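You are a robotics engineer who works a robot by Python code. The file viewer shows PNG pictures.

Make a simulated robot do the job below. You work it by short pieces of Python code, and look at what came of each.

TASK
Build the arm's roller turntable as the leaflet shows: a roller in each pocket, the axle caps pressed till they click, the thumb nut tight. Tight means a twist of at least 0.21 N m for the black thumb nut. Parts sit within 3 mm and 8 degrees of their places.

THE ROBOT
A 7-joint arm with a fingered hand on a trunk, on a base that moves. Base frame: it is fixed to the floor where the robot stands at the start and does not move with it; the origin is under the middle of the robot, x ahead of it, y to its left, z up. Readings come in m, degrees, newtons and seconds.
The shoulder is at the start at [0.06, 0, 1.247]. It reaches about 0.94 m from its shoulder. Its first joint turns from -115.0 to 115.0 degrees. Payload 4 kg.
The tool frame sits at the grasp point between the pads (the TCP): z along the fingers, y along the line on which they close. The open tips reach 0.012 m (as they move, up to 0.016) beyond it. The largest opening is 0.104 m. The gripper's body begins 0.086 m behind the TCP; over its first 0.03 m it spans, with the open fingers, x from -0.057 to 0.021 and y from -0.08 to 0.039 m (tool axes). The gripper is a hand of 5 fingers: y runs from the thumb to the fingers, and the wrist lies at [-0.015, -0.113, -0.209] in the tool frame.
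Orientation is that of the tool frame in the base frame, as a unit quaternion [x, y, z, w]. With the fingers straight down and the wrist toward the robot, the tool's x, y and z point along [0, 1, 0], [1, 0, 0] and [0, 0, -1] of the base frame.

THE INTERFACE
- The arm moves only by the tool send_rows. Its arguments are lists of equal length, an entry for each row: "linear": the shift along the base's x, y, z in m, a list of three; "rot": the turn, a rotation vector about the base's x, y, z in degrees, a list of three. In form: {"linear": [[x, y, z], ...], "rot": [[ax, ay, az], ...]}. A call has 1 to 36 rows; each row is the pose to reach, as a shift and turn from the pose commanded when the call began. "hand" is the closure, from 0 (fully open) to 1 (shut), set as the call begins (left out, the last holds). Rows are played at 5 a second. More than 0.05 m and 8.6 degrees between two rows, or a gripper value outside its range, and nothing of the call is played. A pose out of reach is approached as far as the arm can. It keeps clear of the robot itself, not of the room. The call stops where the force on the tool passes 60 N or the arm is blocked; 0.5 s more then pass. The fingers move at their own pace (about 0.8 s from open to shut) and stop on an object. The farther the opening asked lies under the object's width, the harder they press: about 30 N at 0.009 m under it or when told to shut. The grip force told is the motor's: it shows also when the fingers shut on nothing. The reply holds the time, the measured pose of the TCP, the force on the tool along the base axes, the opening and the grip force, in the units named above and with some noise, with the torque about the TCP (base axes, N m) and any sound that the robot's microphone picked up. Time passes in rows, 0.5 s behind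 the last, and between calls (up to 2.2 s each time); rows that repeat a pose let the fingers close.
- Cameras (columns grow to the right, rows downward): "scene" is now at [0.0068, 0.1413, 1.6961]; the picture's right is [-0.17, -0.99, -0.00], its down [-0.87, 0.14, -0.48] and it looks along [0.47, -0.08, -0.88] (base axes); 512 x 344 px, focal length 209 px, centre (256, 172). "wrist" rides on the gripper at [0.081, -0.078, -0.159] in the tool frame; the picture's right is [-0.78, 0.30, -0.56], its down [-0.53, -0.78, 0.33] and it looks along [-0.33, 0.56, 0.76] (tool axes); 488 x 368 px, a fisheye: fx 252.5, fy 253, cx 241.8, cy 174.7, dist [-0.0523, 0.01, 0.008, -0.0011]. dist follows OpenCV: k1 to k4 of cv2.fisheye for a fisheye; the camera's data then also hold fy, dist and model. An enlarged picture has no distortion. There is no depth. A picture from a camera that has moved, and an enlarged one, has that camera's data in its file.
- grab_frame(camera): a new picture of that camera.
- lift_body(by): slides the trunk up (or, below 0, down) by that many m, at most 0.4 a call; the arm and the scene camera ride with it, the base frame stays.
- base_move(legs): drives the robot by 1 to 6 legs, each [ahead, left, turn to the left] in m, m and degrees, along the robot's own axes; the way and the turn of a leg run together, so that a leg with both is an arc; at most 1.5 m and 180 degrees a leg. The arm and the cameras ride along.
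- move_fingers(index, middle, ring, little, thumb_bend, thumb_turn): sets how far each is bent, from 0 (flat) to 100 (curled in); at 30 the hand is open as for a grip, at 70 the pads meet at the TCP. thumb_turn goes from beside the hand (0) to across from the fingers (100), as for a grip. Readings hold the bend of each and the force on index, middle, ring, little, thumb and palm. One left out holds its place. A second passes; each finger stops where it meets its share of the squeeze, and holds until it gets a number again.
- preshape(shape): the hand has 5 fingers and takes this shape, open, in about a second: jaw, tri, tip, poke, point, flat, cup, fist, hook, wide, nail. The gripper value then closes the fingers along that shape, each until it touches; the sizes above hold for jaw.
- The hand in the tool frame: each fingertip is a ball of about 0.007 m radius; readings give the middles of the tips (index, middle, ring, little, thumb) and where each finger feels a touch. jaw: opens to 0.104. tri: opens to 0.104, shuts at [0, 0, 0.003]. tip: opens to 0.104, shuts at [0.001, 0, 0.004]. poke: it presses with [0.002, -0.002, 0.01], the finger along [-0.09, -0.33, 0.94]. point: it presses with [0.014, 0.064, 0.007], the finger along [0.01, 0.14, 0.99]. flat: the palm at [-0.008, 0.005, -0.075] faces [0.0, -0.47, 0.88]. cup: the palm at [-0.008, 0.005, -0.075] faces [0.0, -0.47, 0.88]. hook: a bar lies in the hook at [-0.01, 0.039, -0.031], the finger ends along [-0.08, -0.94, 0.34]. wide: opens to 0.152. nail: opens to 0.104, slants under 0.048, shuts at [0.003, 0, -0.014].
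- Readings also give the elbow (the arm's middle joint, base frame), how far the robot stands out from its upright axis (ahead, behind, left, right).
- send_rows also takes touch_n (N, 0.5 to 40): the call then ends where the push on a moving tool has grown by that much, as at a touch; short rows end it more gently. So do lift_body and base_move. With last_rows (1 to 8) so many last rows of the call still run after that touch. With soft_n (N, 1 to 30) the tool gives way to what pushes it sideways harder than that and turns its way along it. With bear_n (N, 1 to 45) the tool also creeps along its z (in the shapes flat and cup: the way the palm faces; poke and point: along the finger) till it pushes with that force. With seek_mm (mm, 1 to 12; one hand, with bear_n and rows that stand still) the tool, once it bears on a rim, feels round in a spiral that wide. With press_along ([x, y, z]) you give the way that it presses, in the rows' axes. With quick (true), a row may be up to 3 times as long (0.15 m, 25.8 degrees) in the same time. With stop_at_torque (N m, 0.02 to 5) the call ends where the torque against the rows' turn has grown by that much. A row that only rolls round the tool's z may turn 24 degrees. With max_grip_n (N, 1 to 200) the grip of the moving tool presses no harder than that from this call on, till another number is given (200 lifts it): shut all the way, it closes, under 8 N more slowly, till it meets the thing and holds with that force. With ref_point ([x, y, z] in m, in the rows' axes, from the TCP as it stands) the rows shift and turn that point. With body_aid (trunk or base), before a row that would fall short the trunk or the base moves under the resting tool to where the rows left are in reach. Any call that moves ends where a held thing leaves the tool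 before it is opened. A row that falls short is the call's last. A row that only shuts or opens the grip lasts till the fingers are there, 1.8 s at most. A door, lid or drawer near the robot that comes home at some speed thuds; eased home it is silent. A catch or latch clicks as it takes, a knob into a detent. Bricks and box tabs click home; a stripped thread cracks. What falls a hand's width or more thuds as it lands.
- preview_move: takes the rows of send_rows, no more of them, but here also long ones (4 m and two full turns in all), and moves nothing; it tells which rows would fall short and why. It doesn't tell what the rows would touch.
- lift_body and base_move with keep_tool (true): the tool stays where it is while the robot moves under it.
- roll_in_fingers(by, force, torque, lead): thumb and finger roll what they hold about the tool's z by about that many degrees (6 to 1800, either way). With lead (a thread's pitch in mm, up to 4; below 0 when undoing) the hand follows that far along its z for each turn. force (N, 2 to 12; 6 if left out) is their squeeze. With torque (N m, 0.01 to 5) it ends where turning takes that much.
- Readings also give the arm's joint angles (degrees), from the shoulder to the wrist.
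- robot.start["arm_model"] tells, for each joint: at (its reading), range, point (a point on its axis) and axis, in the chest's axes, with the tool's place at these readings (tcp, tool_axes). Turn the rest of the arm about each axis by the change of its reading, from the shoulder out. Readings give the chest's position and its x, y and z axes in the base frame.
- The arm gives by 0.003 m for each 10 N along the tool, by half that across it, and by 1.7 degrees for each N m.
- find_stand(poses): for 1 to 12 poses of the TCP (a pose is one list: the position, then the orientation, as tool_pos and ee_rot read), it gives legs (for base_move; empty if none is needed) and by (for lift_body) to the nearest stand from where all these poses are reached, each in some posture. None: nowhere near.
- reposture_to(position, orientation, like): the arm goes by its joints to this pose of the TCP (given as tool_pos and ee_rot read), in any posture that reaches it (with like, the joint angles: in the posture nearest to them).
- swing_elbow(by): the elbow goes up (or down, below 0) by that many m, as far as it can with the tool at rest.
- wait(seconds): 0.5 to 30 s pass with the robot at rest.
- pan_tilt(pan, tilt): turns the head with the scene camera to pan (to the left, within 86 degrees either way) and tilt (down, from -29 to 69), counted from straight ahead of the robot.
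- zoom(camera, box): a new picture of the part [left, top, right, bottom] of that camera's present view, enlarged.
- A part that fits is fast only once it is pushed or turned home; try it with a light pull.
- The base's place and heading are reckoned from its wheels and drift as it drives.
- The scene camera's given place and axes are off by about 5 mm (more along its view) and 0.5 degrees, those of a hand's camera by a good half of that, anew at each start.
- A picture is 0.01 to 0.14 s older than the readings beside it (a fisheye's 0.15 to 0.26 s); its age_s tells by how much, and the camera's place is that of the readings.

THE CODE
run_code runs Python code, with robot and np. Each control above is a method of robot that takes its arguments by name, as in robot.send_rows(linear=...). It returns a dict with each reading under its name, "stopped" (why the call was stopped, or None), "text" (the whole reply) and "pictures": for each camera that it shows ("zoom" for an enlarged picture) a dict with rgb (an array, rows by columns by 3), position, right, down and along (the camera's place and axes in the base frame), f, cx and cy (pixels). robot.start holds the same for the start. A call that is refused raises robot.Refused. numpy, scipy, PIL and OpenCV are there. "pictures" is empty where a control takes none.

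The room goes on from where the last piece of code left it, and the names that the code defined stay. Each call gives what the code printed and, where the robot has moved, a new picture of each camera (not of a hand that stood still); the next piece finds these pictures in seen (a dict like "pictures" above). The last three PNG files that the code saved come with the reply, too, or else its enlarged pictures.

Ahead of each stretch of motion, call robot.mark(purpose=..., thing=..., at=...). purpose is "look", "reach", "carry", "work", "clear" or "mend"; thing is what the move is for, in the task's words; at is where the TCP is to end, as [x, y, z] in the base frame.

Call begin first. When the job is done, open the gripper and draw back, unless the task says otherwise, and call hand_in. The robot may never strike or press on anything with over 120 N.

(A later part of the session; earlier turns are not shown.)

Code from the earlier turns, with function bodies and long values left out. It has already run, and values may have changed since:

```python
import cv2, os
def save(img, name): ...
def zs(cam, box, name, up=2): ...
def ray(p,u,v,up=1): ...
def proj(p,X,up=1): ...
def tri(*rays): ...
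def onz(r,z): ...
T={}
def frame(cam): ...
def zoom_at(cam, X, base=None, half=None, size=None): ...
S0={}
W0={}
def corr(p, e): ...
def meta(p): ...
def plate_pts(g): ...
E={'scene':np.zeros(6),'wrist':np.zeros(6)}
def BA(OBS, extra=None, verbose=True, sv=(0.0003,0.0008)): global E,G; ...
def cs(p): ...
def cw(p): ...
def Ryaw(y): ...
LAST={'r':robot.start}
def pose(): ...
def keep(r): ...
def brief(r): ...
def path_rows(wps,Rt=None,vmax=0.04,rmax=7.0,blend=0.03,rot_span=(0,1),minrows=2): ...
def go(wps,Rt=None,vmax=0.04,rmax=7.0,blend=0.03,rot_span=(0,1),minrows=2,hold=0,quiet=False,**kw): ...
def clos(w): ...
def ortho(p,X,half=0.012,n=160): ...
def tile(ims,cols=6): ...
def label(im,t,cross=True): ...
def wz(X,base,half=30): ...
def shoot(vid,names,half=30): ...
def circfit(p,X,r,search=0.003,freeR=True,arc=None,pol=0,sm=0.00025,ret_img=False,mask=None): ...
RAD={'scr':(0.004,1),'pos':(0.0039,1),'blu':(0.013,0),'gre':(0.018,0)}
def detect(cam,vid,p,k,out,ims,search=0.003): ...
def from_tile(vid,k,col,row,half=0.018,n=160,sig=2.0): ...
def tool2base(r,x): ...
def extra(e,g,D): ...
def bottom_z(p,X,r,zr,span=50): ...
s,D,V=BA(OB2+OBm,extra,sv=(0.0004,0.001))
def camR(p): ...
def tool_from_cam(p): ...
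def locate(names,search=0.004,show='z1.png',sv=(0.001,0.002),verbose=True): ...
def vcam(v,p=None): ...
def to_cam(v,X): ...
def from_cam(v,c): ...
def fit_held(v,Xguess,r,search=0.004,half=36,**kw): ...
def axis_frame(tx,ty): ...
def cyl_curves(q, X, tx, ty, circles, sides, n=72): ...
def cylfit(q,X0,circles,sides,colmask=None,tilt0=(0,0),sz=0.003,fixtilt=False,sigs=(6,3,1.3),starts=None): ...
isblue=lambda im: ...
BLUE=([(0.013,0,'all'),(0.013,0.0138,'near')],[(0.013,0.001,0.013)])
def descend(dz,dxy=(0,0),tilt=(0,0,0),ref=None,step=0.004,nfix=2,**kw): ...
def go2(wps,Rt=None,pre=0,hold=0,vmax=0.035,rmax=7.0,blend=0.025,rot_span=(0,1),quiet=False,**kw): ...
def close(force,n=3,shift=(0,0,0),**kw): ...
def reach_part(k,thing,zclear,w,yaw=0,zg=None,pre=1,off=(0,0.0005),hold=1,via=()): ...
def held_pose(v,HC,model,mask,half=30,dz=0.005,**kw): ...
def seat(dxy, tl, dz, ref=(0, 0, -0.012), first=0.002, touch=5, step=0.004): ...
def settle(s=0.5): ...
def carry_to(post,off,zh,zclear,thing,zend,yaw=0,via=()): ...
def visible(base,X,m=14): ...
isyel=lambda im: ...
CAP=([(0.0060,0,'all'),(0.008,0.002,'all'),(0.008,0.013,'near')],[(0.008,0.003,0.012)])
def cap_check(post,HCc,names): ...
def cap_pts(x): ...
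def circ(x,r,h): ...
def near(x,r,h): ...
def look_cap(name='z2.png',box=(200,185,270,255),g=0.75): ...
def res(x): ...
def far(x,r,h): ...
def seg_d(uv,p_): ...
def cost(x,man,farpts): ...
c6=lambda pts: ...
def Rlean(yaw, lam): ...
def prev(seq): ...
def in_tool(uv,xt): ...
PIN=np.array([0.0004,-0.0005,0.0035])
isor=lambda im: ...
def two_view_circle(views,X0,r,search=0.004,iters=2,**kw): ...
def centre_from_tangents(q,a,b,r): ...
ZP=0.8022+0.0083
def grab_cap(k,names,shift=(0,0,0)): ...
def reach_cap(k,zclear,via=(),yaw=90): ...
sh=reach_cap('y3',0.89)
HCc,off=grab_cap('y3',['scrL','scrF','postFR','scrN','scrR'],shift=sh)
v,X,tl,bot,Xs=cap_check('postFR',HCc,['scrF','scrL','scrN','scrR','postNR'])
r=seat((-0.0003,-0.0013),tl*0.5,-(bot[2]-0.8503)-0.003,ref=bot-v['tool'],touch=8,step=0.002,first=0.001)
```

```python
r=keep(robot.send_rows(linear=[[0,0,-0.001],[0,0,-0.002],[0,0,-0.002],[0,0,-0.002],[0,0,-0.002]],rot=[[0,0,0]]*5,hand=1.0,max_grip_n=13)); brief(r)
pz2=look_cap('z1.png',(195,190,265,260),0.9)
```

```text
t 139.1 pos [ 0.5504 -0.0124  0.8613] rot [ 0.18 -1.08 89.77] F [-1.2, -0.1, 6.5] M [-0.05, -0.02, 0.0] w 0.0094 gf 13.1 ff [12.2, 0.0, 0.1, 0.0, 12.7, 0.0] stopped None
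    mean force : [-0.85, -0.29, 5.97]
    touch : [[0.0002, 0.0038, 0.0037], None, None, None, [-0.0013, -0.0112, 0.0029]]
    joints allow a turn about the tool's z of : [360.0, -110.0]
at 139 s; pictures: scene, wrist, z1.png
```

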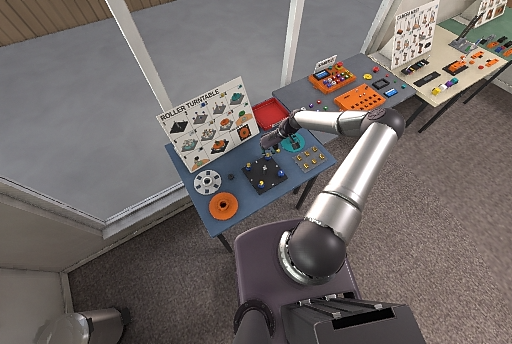

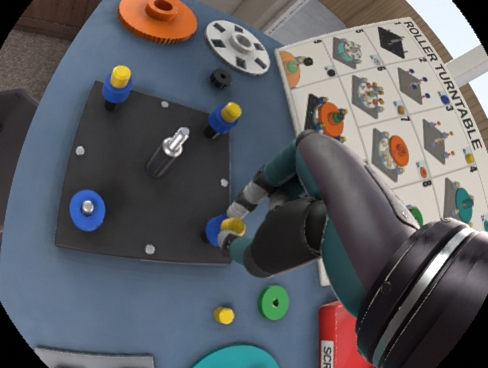

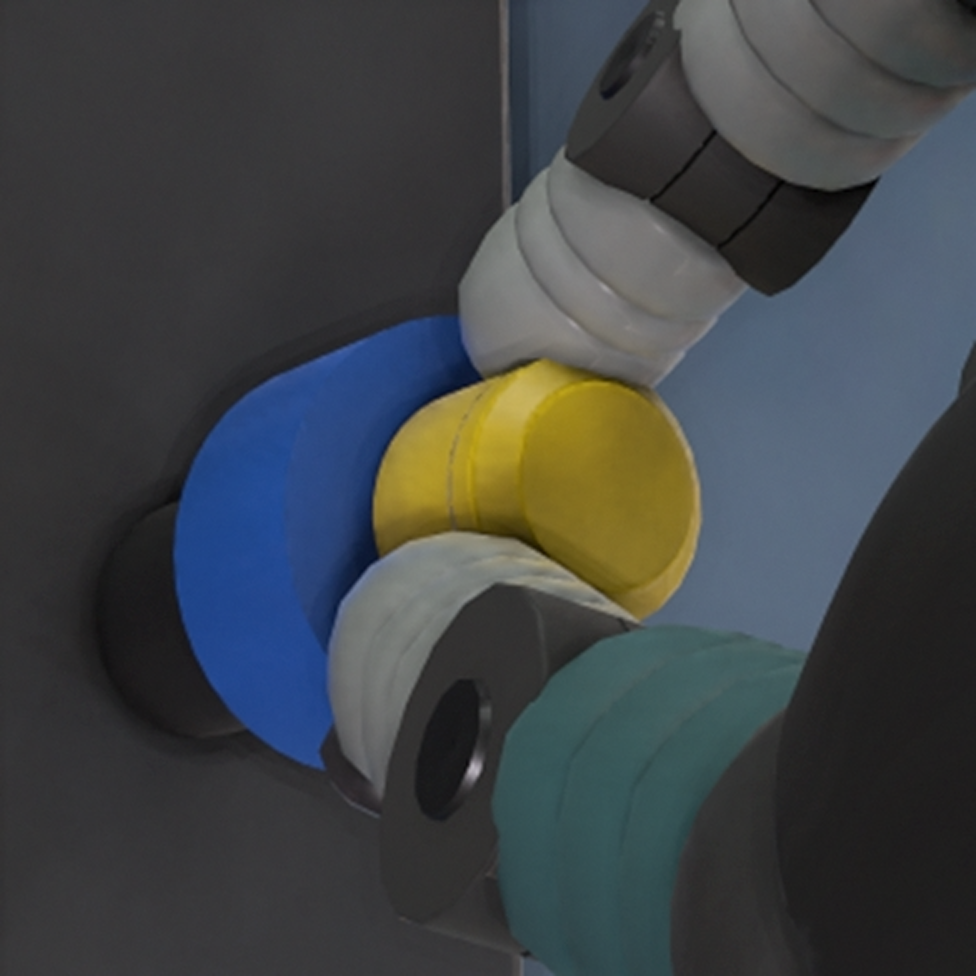

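```python
ZP0=ZP; ZP=ZP0+0.002
sh=reach_cap('y4',0.892)
ZP=ZP0; sh[2]-=0.002; print(LAST['r'].get('heard'))
HCc,off=grab_cap('y4',['scrL','scrF','scrN','scrR','postNR'],shift=sh)
r=carry_to('postNR',off+[-0.001,0.001,0],0.877,0.888,'yellow axle cap',0.862,yaw=90)
v,X,tl,bot,Xs=cap_check('postNR',HCc,['scrF','scrL','scrN','scrR'])
```

```text
t 143.6 pos [ 0.5982 -0.0786  0.8156] rot [-0.09 -0.27 89.77] F [-0.8, -0.1, -0.8] M [-0.01, -0.03, 0.03] w 0.0364 gf 0.1 ff [0.0, 0.0, 0.0, 0.0, 0.0, 0.0] stopped None
    mean force : [0.09, 0.01, -0.41]
    joints allow a turn about the tool's z of : [360.0, -80.0]
    heard : snap
cap [ 0.5981 -0.0807  0.8133] 0.00790248139340135 pinch [ 0.5976 -0.078   0.812 ] shift [ 0.0006 -0.0019  0.0002]
snap
t 145.4 pos [ 0.5984 -0.0809  0.8157] rot [-0.09 -0.27 89.66] F [0.1, -1.0, 0.0] M [0.03, 0.03, 0.0] w 0.0138 gf 6.5 ff [4.6, 0.1, 0.0, 0.1, 4.7, 0.0] stopped None
    mean force : [-0.13, 0.19, 0.28]
    touch : [[0.0001, 0.0063, 0.0036], None, None, None, [-0.0004, -0.01, 0.0029]]
    joints allow a turn about the tool's z of : [360.0, -80.0]
view 43 {'scrL': 0.1, 'scrF': 0.1, 'scrN': 0.3, 'scrR': 0.3, 'postNR': 0.5}
  reply [0.5984, -0.0809, 0.8157] cam-given [ 0.5979 -0.0801  0.8141] [-0.17 -0.31 89.76] pnp [ 0.5966 -0.08    0.8149] [-0.12 -0.29 89.77]
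held [ 0.5973 -0.0826  0.8153] [ 1.3994 -0.3627] -0.6979132735928713 [ 0.0006 -0.0026  0.0003]
t 148.5 pos [ 0.4483 -0.0553  0.8752] rot [ 0.18  0.   90.11] F [0.3, 0.8, 0.0] M [-0.01, 0.04, -0.01] w 0.012 gf 8.1 ff [6.5, 0.0, 0.1, 0.0, 6.4, 0.0] stopped None
    mean force : [0.03, -0.11, 0.03]
    touch : [[-0.0006, 0.0061, 0.0041], None, None, None, [0.0, -0.0092, 0.0034]]
    joints allow a turn about the tool's z of : [360.0, -130.0]
view 44 {'scrL': 0.2, 'scrN': 0.2}
  reply [0.4483, -0.0553, 0.8752] cam-given [ 0.4505 -0.054   0.8765] [ 0.02  0.   90.24] pnp [ 0.4481 -0.0541  0.8763] [ 0.08 -0.01 90.27]
pred [ 0.4488 -0.0567  0.8766] fit [ 0.4498 -0.0557  0.875 ] [-2.7657  1.6642] -0.6709479237659316 bottom [ 0.4494 -0.0563  0.862 ] post [ 0.4481 -0.0579  0.8563]
wheel [ 0.4476 -0.0582  0.85  ] 0.012900756086909262
at 149 s; pictures: scene, wrist, z1.png, z2.png, z3.png
```

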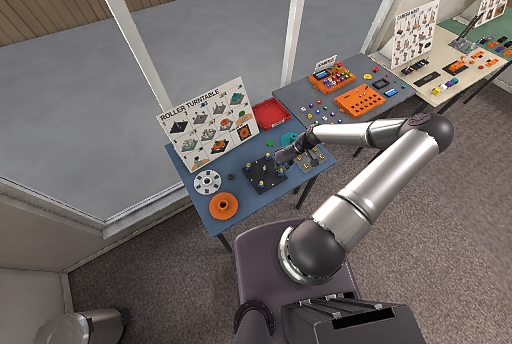

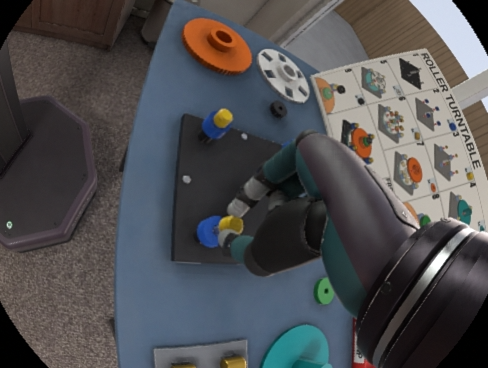

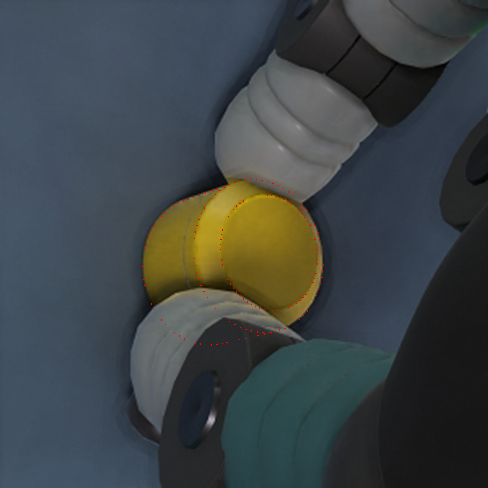

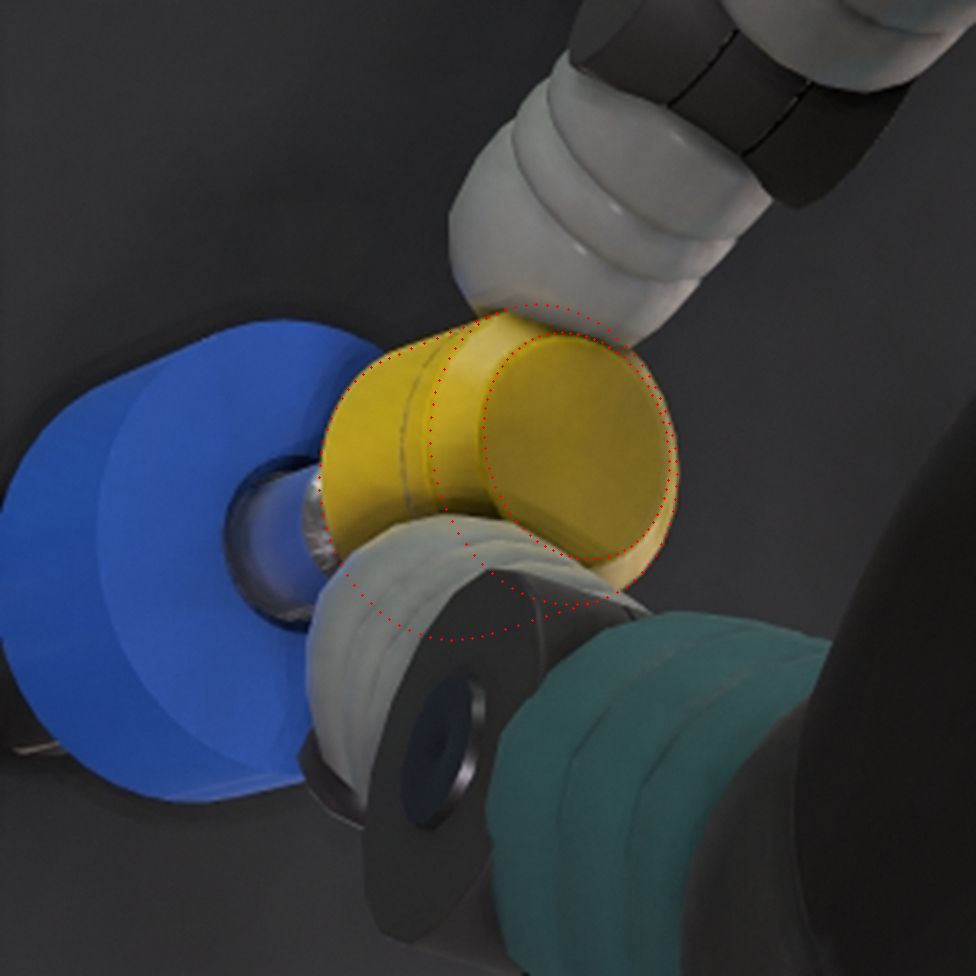

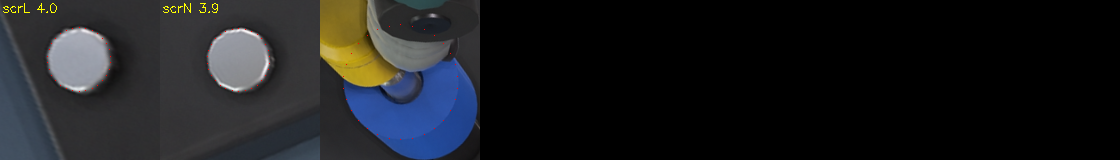

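```python
robot.mark(purpose='carry',thing='yellow axle cap',at=[0.4472,-0.0567,0.862])
r=seat((-0.0011,-0.0014),tl*0.3,-(0.863-0.8503)-0.002,ref=bot-v['tool'],touch=5,step=0.002,first=0.001)
pz2=look_cap('z1.png',(195,190,265,260),0.9)
```

```text
t 150.7 pos [ 0.4471 -0.0568  0.8626] rot [ 0.18 -0.54 90.23] F [0.6, -0.7, 4.4] M [-0.03, -0.02, 0.0] w 0.0119 gf 8.3 ff [6.8, 0.1, 0.0, 0.0, 7.3, 0.0] stopped None
    touch : [[-0.0003, 0.007, 0.0044], None, None, None, [-0.0002, -0.0094, 0.0033]]
    joints allow a turn about the tool's z of : [360.0, -130.0]
at 151 s; pictures: scene, wrist, z1.png
```

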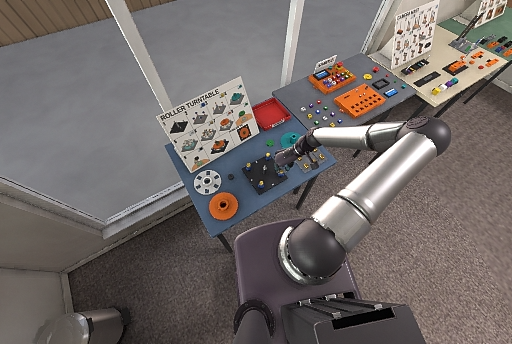

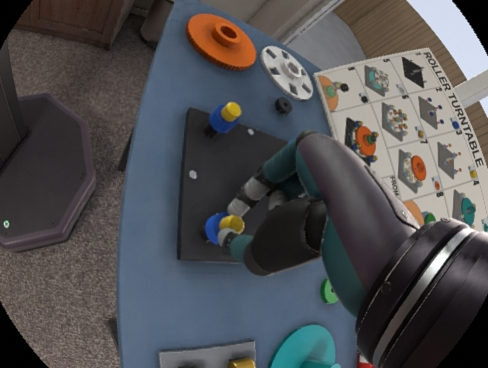

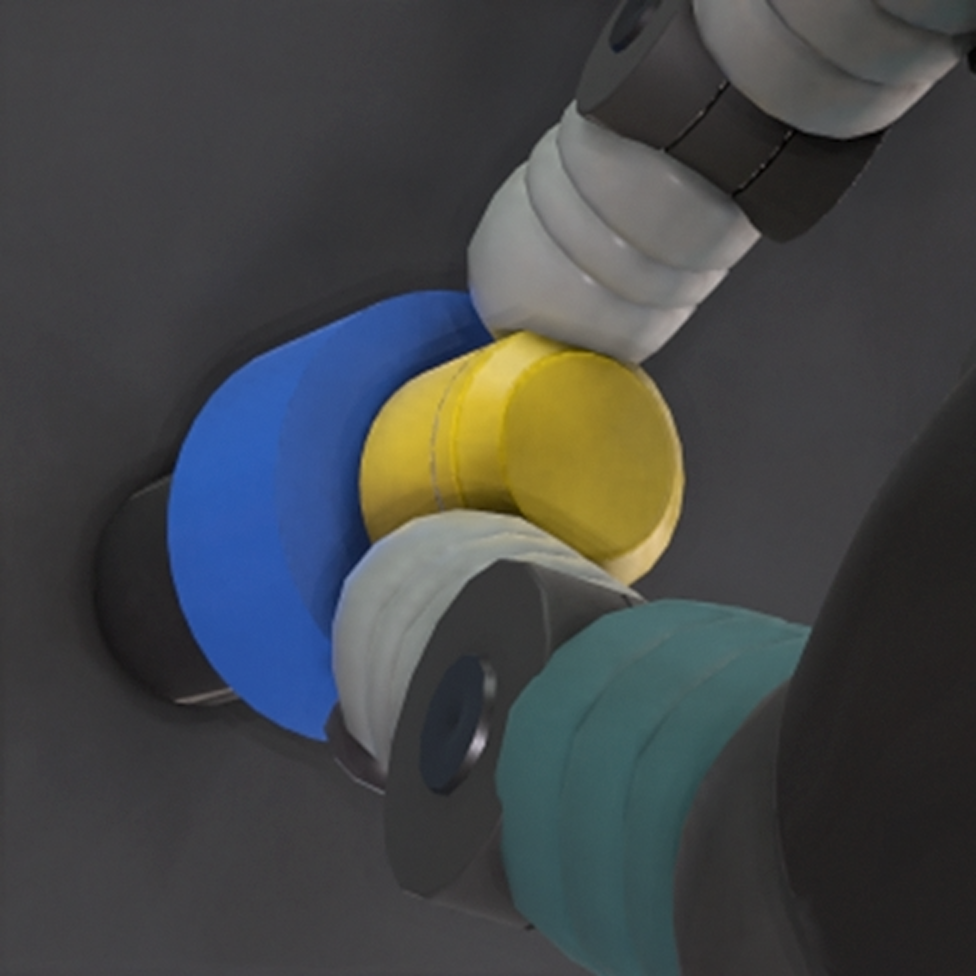

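```python
p0,_=pose()
robot.mark(purpose='clear',thing='yellow axle cap',at=[p0[0],p0[1],0.888])
r=go2([[p0[0],p0[1],0.889]],Ryaw(90),pre=2,vmax=0.012,hand=clos(0.032))
robot.mark(purpose='reach',thing='yellow axle cap',at=[0.449,-0.055,0.874])
r=keep(robot.preshape(shape='poke')); brief(r); print(r['fingertips'])
v=locate(['scrF','scrL','scrN','scrR'],show=None)
ims=[]
for k in ['postNR','postNL']:
    p=zoom_at('wrist',np.r_[T[k][:2],0.858],vcam(v),half=22)
    X,tl,sc_,vis=cylfit(vcam(v,p),np.r_[T[k][:2],0.8635],*CAP,colmask=isyel,sz=0.002,starts=[(0,0,0,0)]); print(k,X,np.degrees(tl),sc_); ims.append(vis[::2,::2])
save(tile(ims,2),'z1.png')
```

```text
t 153.1 pos [ 0.4475 -0.0569  0.8864] rot [ 0.18 -0.54 90.23] F [-0.5, 0.3, -1.1] M [-0.01, 0.0, -0.02] w 0.0322 gf 0.1 ff [0.0, 0.1, 0.0, 0.0, 0.0, 0.0] stopped None
    joints allow a turn about the tool's z of : [360.0, -130.0]
    heard : snap
t 154.7 pos [ 0.4475 -0.057   0.8864] rot [ 0.18 -0.54 90.23] F [-0.2, 0.1, 0.0] M [-0.03, 0.0, -0.03] w 0.0 gf 0.0 ff [0.0, 0.0, 0.1, 0.0, 0.1, 0.1] stopped None
[[0.0022, 0.006, 0.0048], [-0.0092, -0.0033, -0.0415], [-0.0252, -0.0073, -0.0521], [-0.0392, -0.009, -0.0558], [0.0097, -0.0003, -0.0384]]
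view 45 {'scrL': 0.2, 'scrN': 0.1}
  reply [0.4475, -0.057, 0.8864] cam-given [ 0.4484 -0.0577  0.887 ] [ 0.15 -0.73 90.16] pnp [ 0.4466 -0.056   0.8876] [ 0.18 -0.72 90.21]
postNR [ 0.4481 -0.0578  0.8633] [-0.9218  0.0646] -0.5086657018386306
postNL [0.4059 0.0436 0.8641] [-2.8493 -0.5527] -0.9088078353625209
at 155 s; pictures: scene, wrist, z1.png
```

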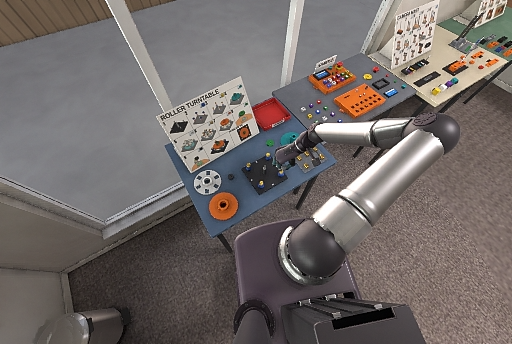

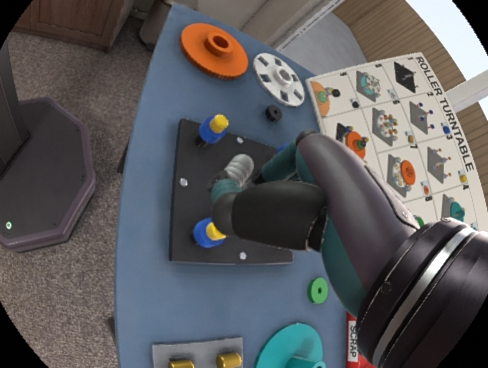

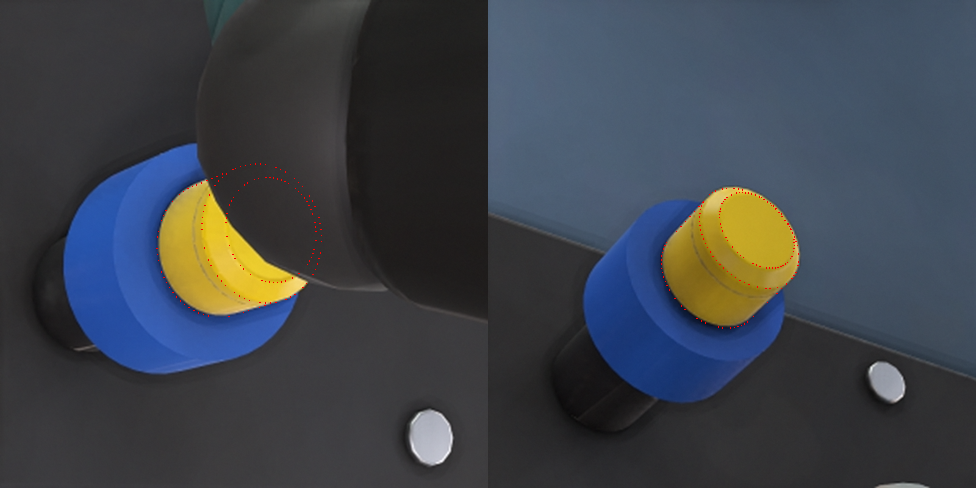

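```python
def cmd_reset_note(): pass
def poke_xy(k): return np.r_[T[k][:2]-Ryaw(90).apply([0.0022,0.0052,0])[:2]+[0.001,0.0],0]
t_=poke_xy('postNR')+[0,0,0.8775]
robot.mark(purpose='work',thing='yellow axle cap',at=[t_[0],t_[1],0.873])
r=go2([t_+[0,0,0.004],t_],Ryaw(90),vmax=0.008,hold=0)
r=keep(robot.send_rows(linear=[[0,0,0]]*8,rot=[[0,0,0]]*8,bear_n=18,press_along=[0,0,-1])); brief(r); print(r['fingertips'])
v=locate(['scrF','scrL','scrN','scrR'],show=None)
print([v['tool']+v['R'].apply(t) for t in LAST['r']['fingertips'][:1]],[v['tool']+v['R'].apply(t) for t in LAST['r'].get('touch',[])[:1] if t is not None])
bs,_=frame('scene')
ps=zoom_at('scene',np.array([0.46,0.0,0.85]),cs(bs)); save(cv2.resize(ps['rgb'],None,fx=2,fy=2,interpolation=cv2.INTER_CUBIC),'z2.png')
```

```text
t 155.8 pos [ 0.4513 -0.0626  0.8785] rot [-0.18  0.36 89.77] F [0.2, 0.1, 0.1] M [0.02, -0.01, 0.0] w 0.0 gf 0.1 ff [0.0, 0.1, 0.1, 0.1, 0.0, 0.0] stopped None
    joints allow a turn about the tool's z of : [360.0, -130.0]
t 158.1 pos [ 0.452  -0.0623  0.871 ] rot [ 0.    0.18 89.77] F [-0.7, 0.7, 18.0] M [0.06, 0.1, 0.01] w 0.0 gf 0.0 ff [18.1, 0.1, 0.1, 0.0, 0.1, 0.0] stopped None
    mean force : [-0.33, 2.7, 14.95]
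    touch : [[0.005, 0.0019, 0.0096], None, None, None, None]
    joints allow a turn about the tool's z of : [360.0, -130.0]
[[0.0034, -0.0016, 0.0024], [-0.0093, -0.0043, -0.0477], [-0.0247, -0.0069, -0.0547], [-0.037, -0.0073, -0.0621], [0.007, -0.0036, -0.0408]]
view 46 {'scrL': 0.3, 'scrN': 0.4}
  reply [0.452, -0.0623, 0.871] cam-given [ 0.4516 -0.0621  0.8735] [ 0.14  0.04 89.77] pnp [ 0.4511 -0.061   0.8732] [ 0.15  0.07 89.77]
[array([ 0.4477, -0.0625,  0.8708])] [array([ 0.446 , -0.059 ,  0.8636])]
at 158 s; pictures: scene, wrist, z2.png
```

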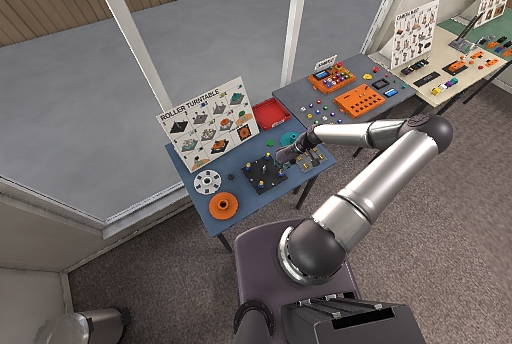

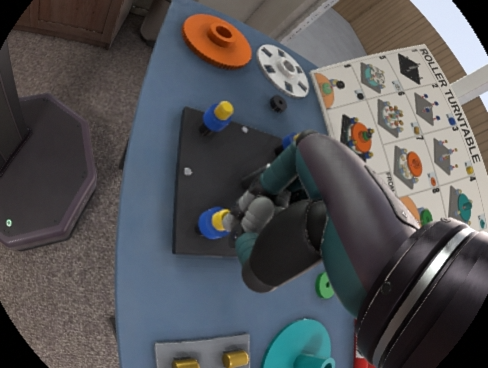

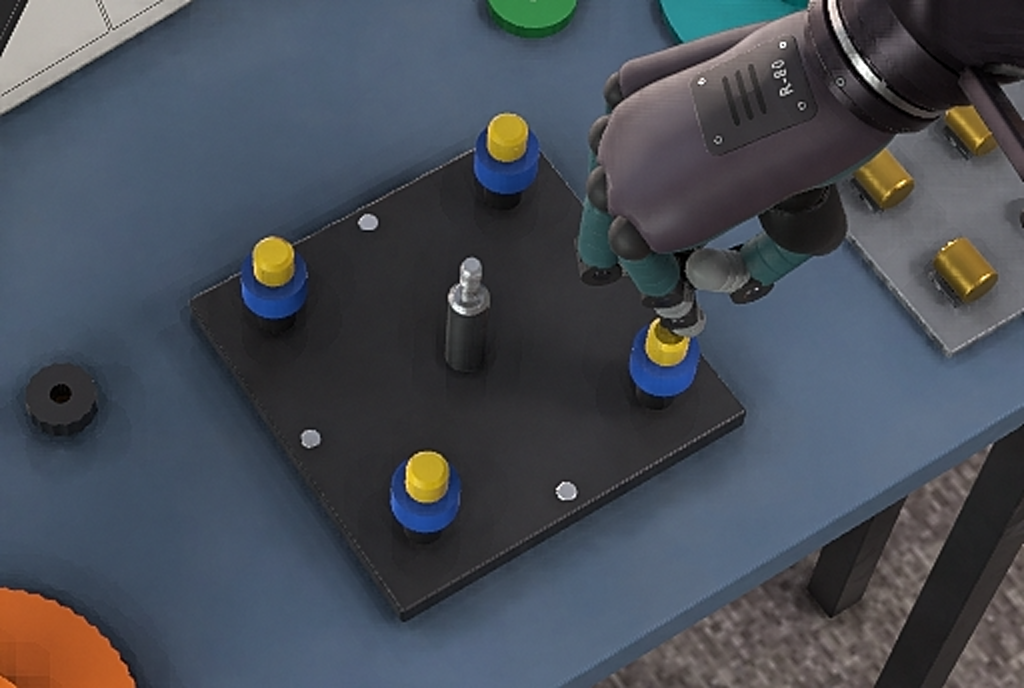

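```python
def scene_local(ps,names=('scrF','scrL','scrN','scrR')):
    qs=cs(ps); offs=[]
    for k in names:
        Xn,rr,_=circfit(qs,T[k],0.004,search=0.003,pol=1); offs.append(Xn-T[k])
    o=np.median(offs,0); q2=dict(qs); q2['position']=qs['position']-o; print('scene offset',o*1000,np.std(offs,0)*1000); return q2
qs=scene_local(ps,('scrF','scrL','scrN'))
ims=[]
for k in ['postNL','postFL','postFR']:
    X,tl,sc_,vis=cylfit(qs,np.r_[T[k][:2],0.8635],*CAP,colmask=isyel,sz=0.0001,fixtilt=True,starts=[(0,0,0,0)],sigs=(2,1))
    o,d=qs['position'],X-qs['position']; s_=((T[k][:2]-o[:2])@d[:2])/(d[:2]@d[:2]); print(k,X-np.r_[T[k][:2],0],'z on axis',(o+s_*d)[2].round(4),sc_)
isteal=lambda im:(im[...,1]>1.8*im[...,0])&(im[...,1]>0.85*im[...,2])
vt=[cs(S0['tealtop']),corr(W0['tealtop'],E['wrist']+V[('wrist',0)])]
Xt,rs,e,ims=two_view_circle(vt,T['tealtop'],0.014); print('teal hub',Xt,rs,e,T['tealtop'])
Xr,rr,vis=circfit(vt[1],np.r_[Xt[:2],0.808],0.06,search=0.004); print(Xr,rr); ims.append(vis)
print(bottom_z(vt[1],Xt,rr,(0.795,0.82),span=25),bottom_z(vt[1],Xt,rs[1],(0.80,0.83),span=25))
Xh,rh,vis=circfit(vt[1],Xt,0.0075,search=0.001); print('bore',rh); ims.append(vis)
save(tile(ims,6),'z1.png')
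```

```text
scene offset [-0.1276 -0.0065  0.    ] [0.0489 0.073  0.    ]
postNL [ 0.0005 -0.0004  0.8635] z on axis 0.8648 -0.9466816564082539
postFL [0.0006 0.0002 0.8635] z on axis 0.8645 -0.9238831201302657
postFR [0.0005 0.     0.8635] z on axis 0.8641 -0.9038578718283008
teal hub [ 0.6421 -0.1686  0.8517] [np.float64(0.01498711330200088), np.float64(0.014960861527471874)] [0.0001 0.0001] [ 0.6422 -0.1685  0.8518]
[ 0.6421 -0.1686  0.808 ] 0.06381576648804803
[(np.float64(0.8023), np.float64(0.52)), (np.float64(0.8081), np.float64(1.0))] [(np.float64(0.808), np.float64(1.0)), (np.float64(0.8128), np.float64(0.3))]
bore 0.00811622032265733
at 158 s; pictures: z1.png
```

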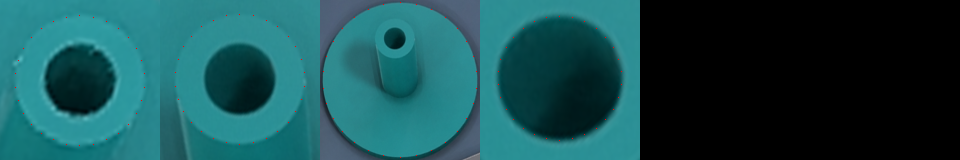

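```python
p0,_=pose()
robot.mark(purpose='clear',thing='yellow axle cap',at=[0.475,-0.085,0.90])
r=go2([p0+[0,0,0.025],[0.475,-0.085,0.905]],Ryaw(90),vmax=0.015,hold=4,blend=0.012)
bs,_=frame('scene')
ps=zoom_at('scene',np.array([0.47,0.0,0.85]),cs(bs)); save(cv2.resize(ps['rgb'],None,fx=2,fy=2,interpolation=cv2.INTER_CUBIC),'z2.png')
qs=scene_local(ps,('scrF','scrL','scrN'))
for k in ['postNL','postFL','postFR','postNR']:
    X,tl,sc_,vis=cylfit(qs,np.r_[T[k][:2],0.8635],*CAP,colmask=isyel,sz=0.0001,fixtilt=True,starts=[(0,0,0,0)],sigs=(2,1))
    o,d=qs['position'],X-qs['position']; s_=((T[k][:2]-o[:2])@d[:2])/(d[:2]@d[:2]); print(k,(X-np.r_[T[k][:2],0])*1000,'z on axis',(o+s_*d)[2].round(4),sc_)
```

```text
t 160.5 pos [ 0.4755 -0.0863  0.8992] rot [-0.09  0.27 89.89] F [-0.1, 0.2, 0.1] M [-0.03, 0.0, -0.01] w 0.0 gf 0.0 ff [0.0, 0.1, 0.1, 0.0, 0.0, 0.1] stopped None
    mean force : [-0.01, -0.03, 0.24]
    joints allow a turn about the tool's z of : [360.0, -120.0]
scene offset [-0.0535 -0.0041  0.    ] [0.0388 0.0034 0.    ]
postNL [  0.446   -0.3725 863.4974] z on axis 0.8646 -0.9415263194775539
postFL [  0.83     0.2564 863.5051] z on axis 0.8648 -0.9356393451811167
postFR [  0.7282   0.2068 863.4978] z on axis 0.8645 -0.947983553378581
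postNR [ -0.0296  -0.4578 863.5003] z on axis 0.8638 -0.9137164535815865
at 161 s; pictures: scene, wrist, z2.png
```

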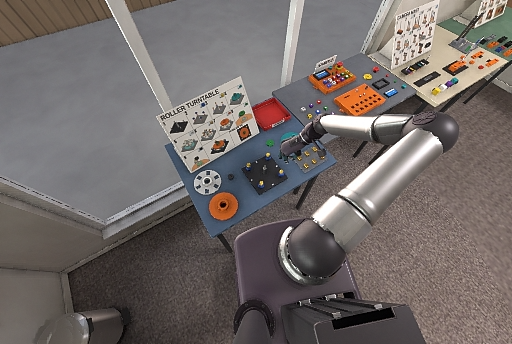

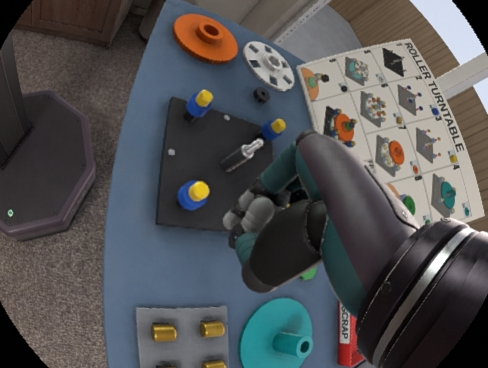

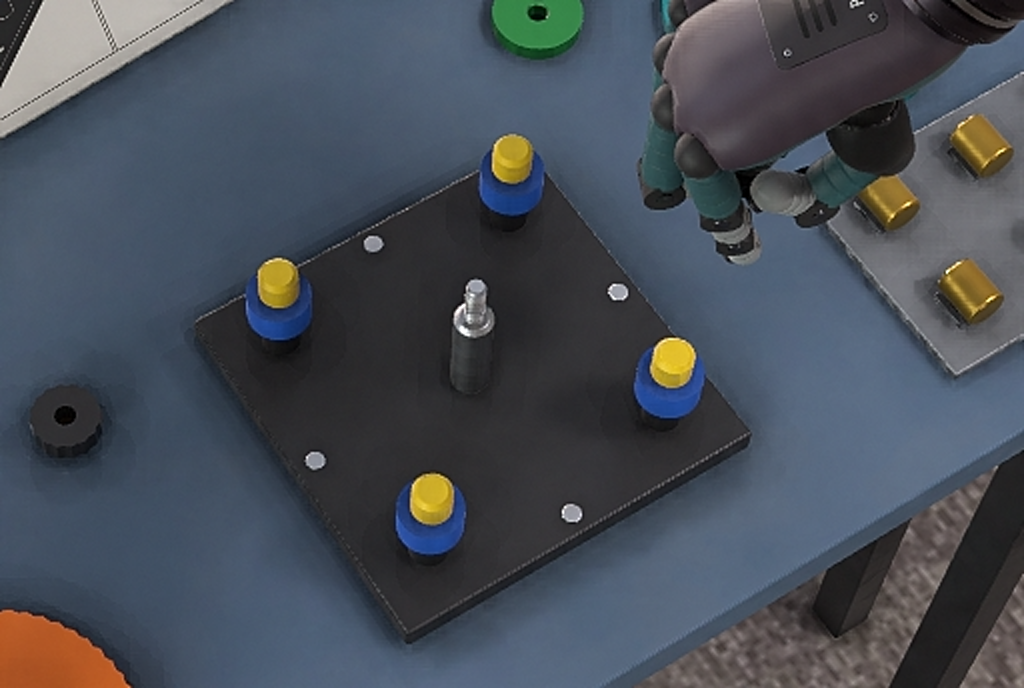

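```python
v=locate(['scrL','scrN'],show=None)
ims=[]
for k in ['postNR','postNL','postFL']:
    p=zoom_at('wrist',np.r_[T[k][:2],0.852],vcam(v),half=22); q=vcam(v,p)
    X,tl,sc_,vis=cylfit(q,np.r_[T[k][:2],0.864],*CAP,colmask=isyel,sz=0.002,starts=[(0,0,0,0)],sigs=(3,1.3))
    Xw_,tw,sw,_=cylfit(q,np.r_[T[k][:2],0.850],*BLUE,colmask=isblue,sz=0.002,fixtilt=True,starts=[(0,0,0,0)],sigs=(3,1.3))
    def onaxis(X):
        o,d=q['position'],X-q['position']; s_=((T[k][:2]-o[:2])@d[:2])/(d[:2]@d[:2]); return (o+s_*d)[2]
    B=X+axis_frame(*tl)@[0,0,-0.013]
    print(k,X,np.degrees(tl),'top z',onaxis(X).round(4),'bottom z',onaxis(B).round(4),'wheel',onaxis(Xw_).round(4)); ims.append(p['rgb'])
save(tile(ims,3),'z1.png')
```

```text
view 47 {'scrL': 0.3, 'scrN': 0.4}
  reply [0.4755, -0.0863, 0.8992] cam-given [ 0.4742 -0.0855  0.8995] [-0.16  0.1  89.74] pnp [ 0.4729 -0.085   0.8999] [-0.11  0.12 89.72]
postNR [ 0.4471 -0.0591  0.8662] [ 0.1971 -0.9775] top z 0.8636 bottom z 0.8507 wheel 0.8489
postNL [0.406  0.0434 0.8643] [-2.773  -0.4127] top z 0.8638 bottom z 0.8502 wheel 0.8495
postFL [0.508  0.086  0.8644] [ 0.0854 -1.2032] top z 0.8644 bottom z 0.8515 wheel 0.8496
at 161 s; pictures: z1.png
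```

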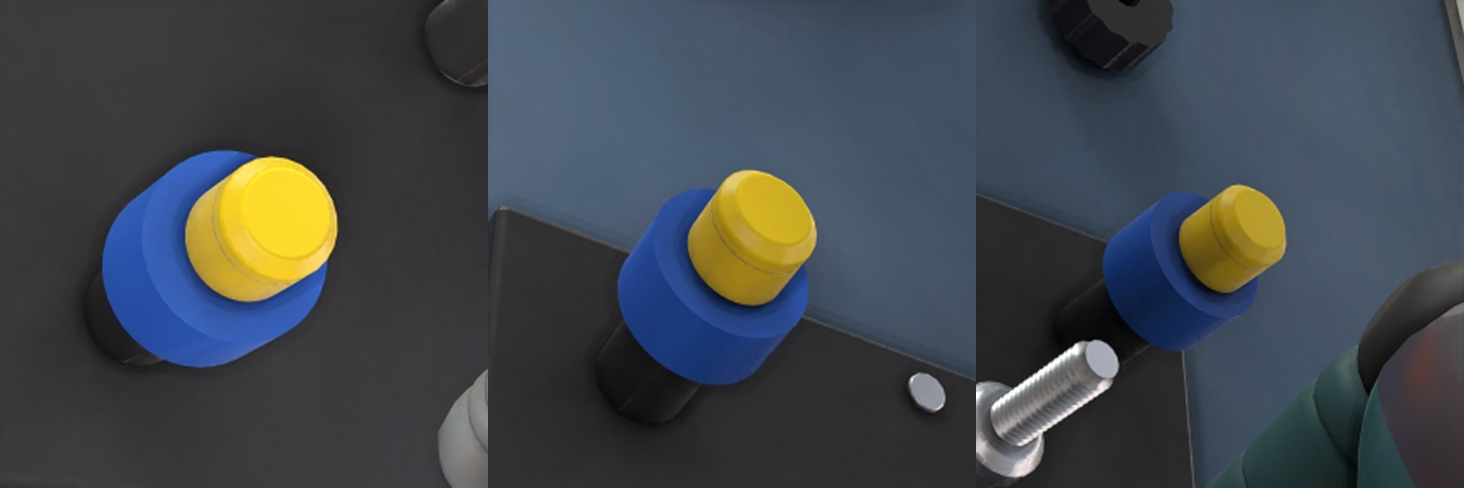

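```python
RAD['cap']=(0.008,0); RAD['whl']=(0.013,0)
ims=[]
for k in ['NR','NL','FL']:
    p=zoom_at('wrist',np.r_[T['post'+k][:2],0.852],vcam(v),half=22)
    X,rs,e,im_=two_view_circle([qs,vcam(v,p)],np.r_[T['post'+k][:2],0.8622],0.008,search=0.002,sm=0.0002); print(k,X,rs,e); ims+=im_
    Xw_,rr,_=circfit(vcam(v,p),np.r_[T['post'+k][:2],0.8622],0.008,search=0.002,sm=0.0002); T['cap'+k]=Xw_; print('  ',Xw_)
save(tile(ims,6),'z1.png')
T['tealtop']=Xt.copy()
Rg=Ryaw(90)
tgt=np.r_[Xt[:2],Xt[2]-0.011+0.0035]-Rg.apply([-0.001,0.0,0])+[0.0012,0,0]
robot.mark(purpose='reach',thing='teal disc',at=tgt.tolist())
r=keep(robot.preshape(shape='tri'))
r=go2([[tgt[0],tgt[1],0.90],tgt],Rg,hold=4,vmax=0.03,hand=clos(0.05))
v=locate(['scrR','scrN','scrF','capNR'],show=None)
p=zoom_at('wrist',Xt,vcam(v),half=45); save(cv2.resize(p['rgb'],None,fx=2,fy=2),'z2.png')
Xn,rr,vis=circfit(vcam(v,p),Xt,0.015,search=0.004); print(Xn,rr,'in tool',v['R'].inv().apply(Xn-v['tool']))
```

```text
NR [ 0.4478 -0.0581  0.8622] [np.float64(0.008135444551021435), np.float64(0.00803833843132204)] [0.0001 0.0001]
   [ 0.4477 -0.0582  0.8622]
NL [0.406  0.0435 0.8623] [np.float64(0.00808367065791899), np.float64(0.007867060618444242)] [0. 0.]
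   [0.406  0.0436 0.8622]
FL [0.5081 0.0861 0.8623] [np.float64(0.008057249594541495), np.float64(0.0079157896777148)] [0. 0.]
   [0.5082 0.0862 0.8622]
t 164.6 pos [ 0.643  -0.1689  0.8433] rot [ 0.    0.   90.23] F [0.3, 1.0, -0.4] M [0.02, 0.02, 0.03] w 0.0503 gf 0.1 ff [0.1, 0.1, 0.0, 0.0, 0.1, 0.0] stopped None
    mean force : [0.08, -0.16, -0.19]
    joints allow a turn about the tool's z of : [130.0, -10.0]
view 48 {'scrR': 17.4, 'scrF': 40.5}
  reply [0.643, -0.1689, 0.8433] cam-given [ 0.6409 -0.1696  0.8418] [ 0.04 -0.22 90.2 ] pnp [ 0.6415 -0.1692  0.8427] [ 0.07 -0.26 90.16]
[ 0.6427 -0.1704  0.8517] 0.014838101639179072 in tool [-0.0012 -0.0012 -0.0089]
at 165 s; pictures: scene, wrist, z1.png, z2.png
```

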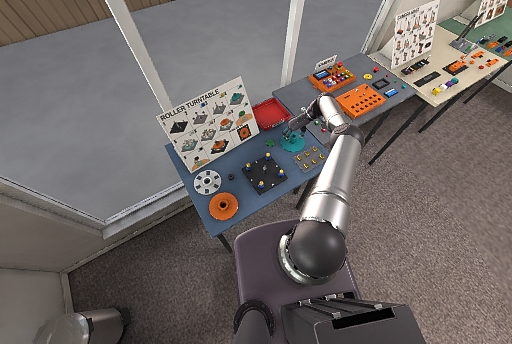

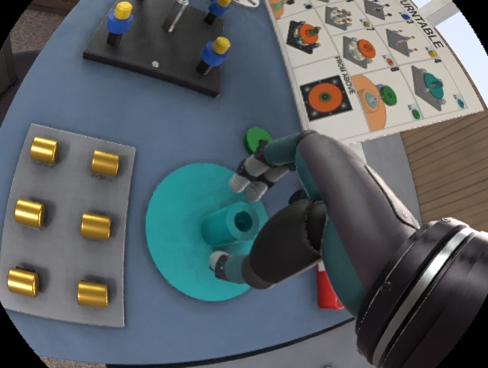

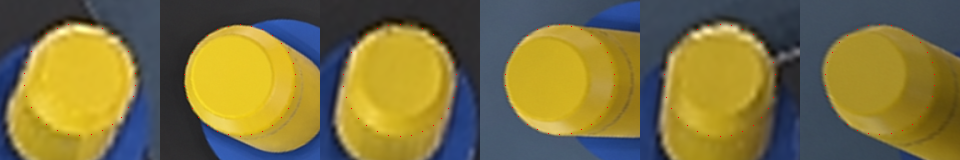

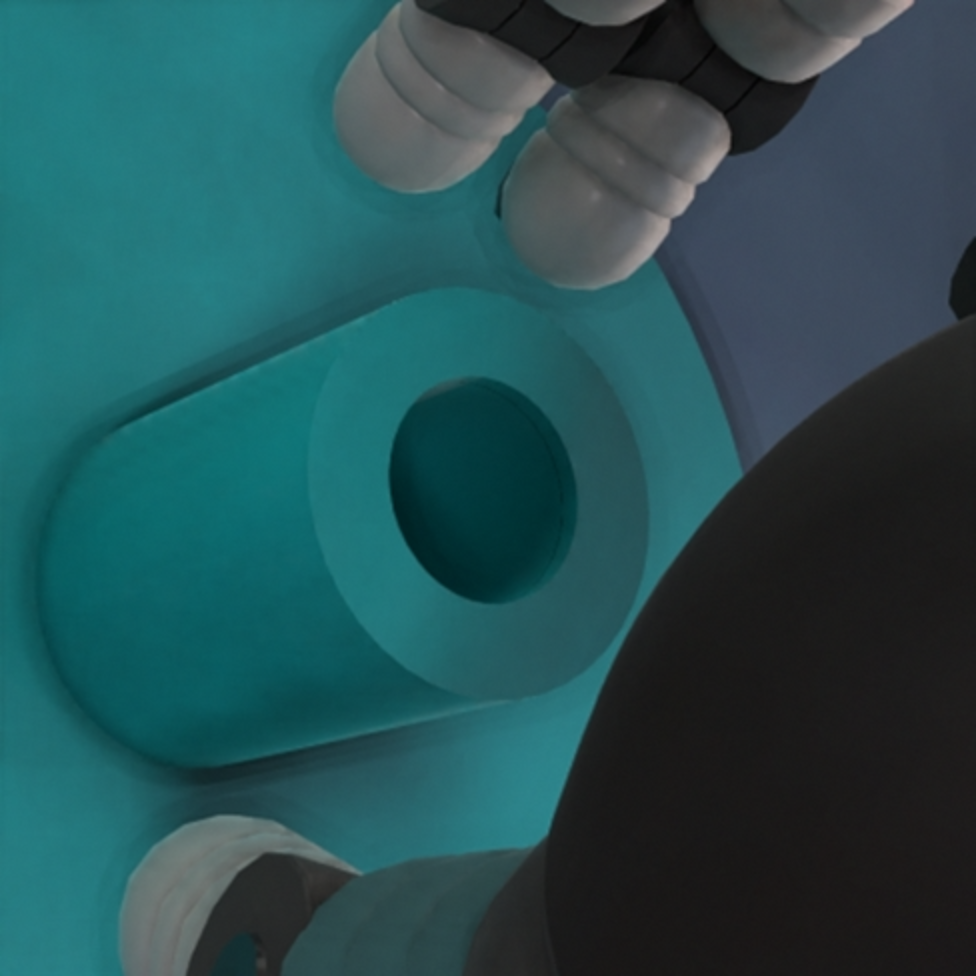

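```python
V48=v; Z48={k:zoom_at('wrist',T[k],vcam(v),half=26) for k in ['r1','r2','r3','r4','r5','r6']}
r=close(12,n=6,shift=(0.0003,-0.0008,0))
assert 0.018<r['gripper_width']<0.032
TEAL=([(0.015,0,'all'),(0.0083,0,'all'),(0.015,0.0437,'near'),(0.064,0.0437,'all')],[(0.015,0.003,0.04)])
def fit_big(v,Xguess,model,mask,half=95,dz=0.03,**kw):
    p=zoom_at('wrist',Xguess-[0,0,dz],vcam(v),half=half); q=vcam(v,p)
    return cylfit(q,Xguess,*model,colmask=mask,**kw)
v=locate([],show=None) if False else None
b,_=frame('wrist'); v={'base':b,'e':E['wrist'].copy()}; v['tool'],v['R']=tool_from_cam(b)
X,tl,sc_,vis=fit_big(v,Xt,TEAL,isteal,sz=0.001,starts=[(0,0,0,0)],sigs=(4,2,1.2)); print(X,np.degrees(tl),sc_); save(vis,'z1.png')
HCt=to_cam(v,X); off=X-v['tool']; print(off)
hov=np.r_[T['centre'][:2]-off[:2]+[0.0015,0],0.8845+0.008+0.0495-off[2]]
robot.mark(purpose='carry',thing='teal disc',at=[hov[0],hov[1],0.8555])
p0,_=pose()
r=go2([[p0[0],p0[1],0.93],[0.56,-0.08,hov[2]+0.012],[hov[0],hov[1],hov[2]+0.012],hov],Ryaw(90),vmax=0.03,hold=5,blend=0.03)
v=locate(['scrN','scrR','scrL','capNR','capNL'],show='z3.png')
X,tl,sc_,vis=fit_big(v,from_cam(v,HCt),TEAL,isteal,sz=0.002,starts=[(0,0,0,0),(0,0,0.6,0),(0,0,-0.6,0),(0,0,0,0.6),(0,0,0,-0.6)],sigs=(4,2,1.2)); save(vis,'z2.png')
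bot=X+axis_frame(*tl)@[0,0,-0.0495]; print(from_cam(v,HCt),X,np.degrees(tl),sc_,'bottom',bot,T['centre'])
```

```text
t 167.7 pos [ 0.6433 -0.1693  0.8431] rot [ 0.09 -0.09 90.23] F [-0.3, 0.5, -0.6] M [-0.03, -0.01, 0.0] w 0.0226 gf 8.5 ff [3.5, 4.3, 0.0, 0.0, 7.4, 0.1] stopped None
    mean force : [-0.19, -0.04, -0.01]
    touch : [[0.006, 0.0121, 0.0038], [-0.0083, 0.0141, 0.0034], None, None, [-0.0015, -0.0154, 0.0029]]
    joints allow a turn about the tool's z of : [130.0, -10.0]
[ 0.6431 -0.171   0.85  ] [-0.2663 -0.0325] -0.8057762266609252
[ 0.0019 -0.001   0.0083]
t 172.8 pos [0.4771 0.015  0.9336] rot [ 0.    0.   90.23] F [0.0, 0.3, -1.6] M [0.02, 0.0, -0.01] w 0.0209 gf 11.5 ff [4.3, 6.5, 0.1, 0.0, 10.9, 0.0] stopped None
    mean force : [0.04, 0.23, -1.37]
    touch : [[0.0064, 0.0115, 0.0038], [-0.0089, 0.0141, 0.0044], None, None, [-0.0011, -0.0131, 0.0034]]
    joints allow a turn about the tool's z of : [360.0, -140.0]
view 49 {'scrN': 0.7, 'scrR': 0.4, 'scrL': 20.3, 'capNR': 1.9, 'capNL': 0.2}
  reply [0.4771, 0.015, 0.9336] cam-given [0.4764 0.0159 0.9347] [ 0.12 -0.17 90.16] pnp [0.4754 0.0163 0.9352] [ 0.2  -0.2  90.11]
[0.4773 0.0152 0.9436] [0.478  0.0159 0.9428] [-0.6557  1.2991] -0.7859480544214191 bottom [0.4769 0.0153 0.8933] [0.4779 0.0141 0.8841]
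at 173 s; pictures: scene, wrist, z1.png, z3.png, z2.png
```

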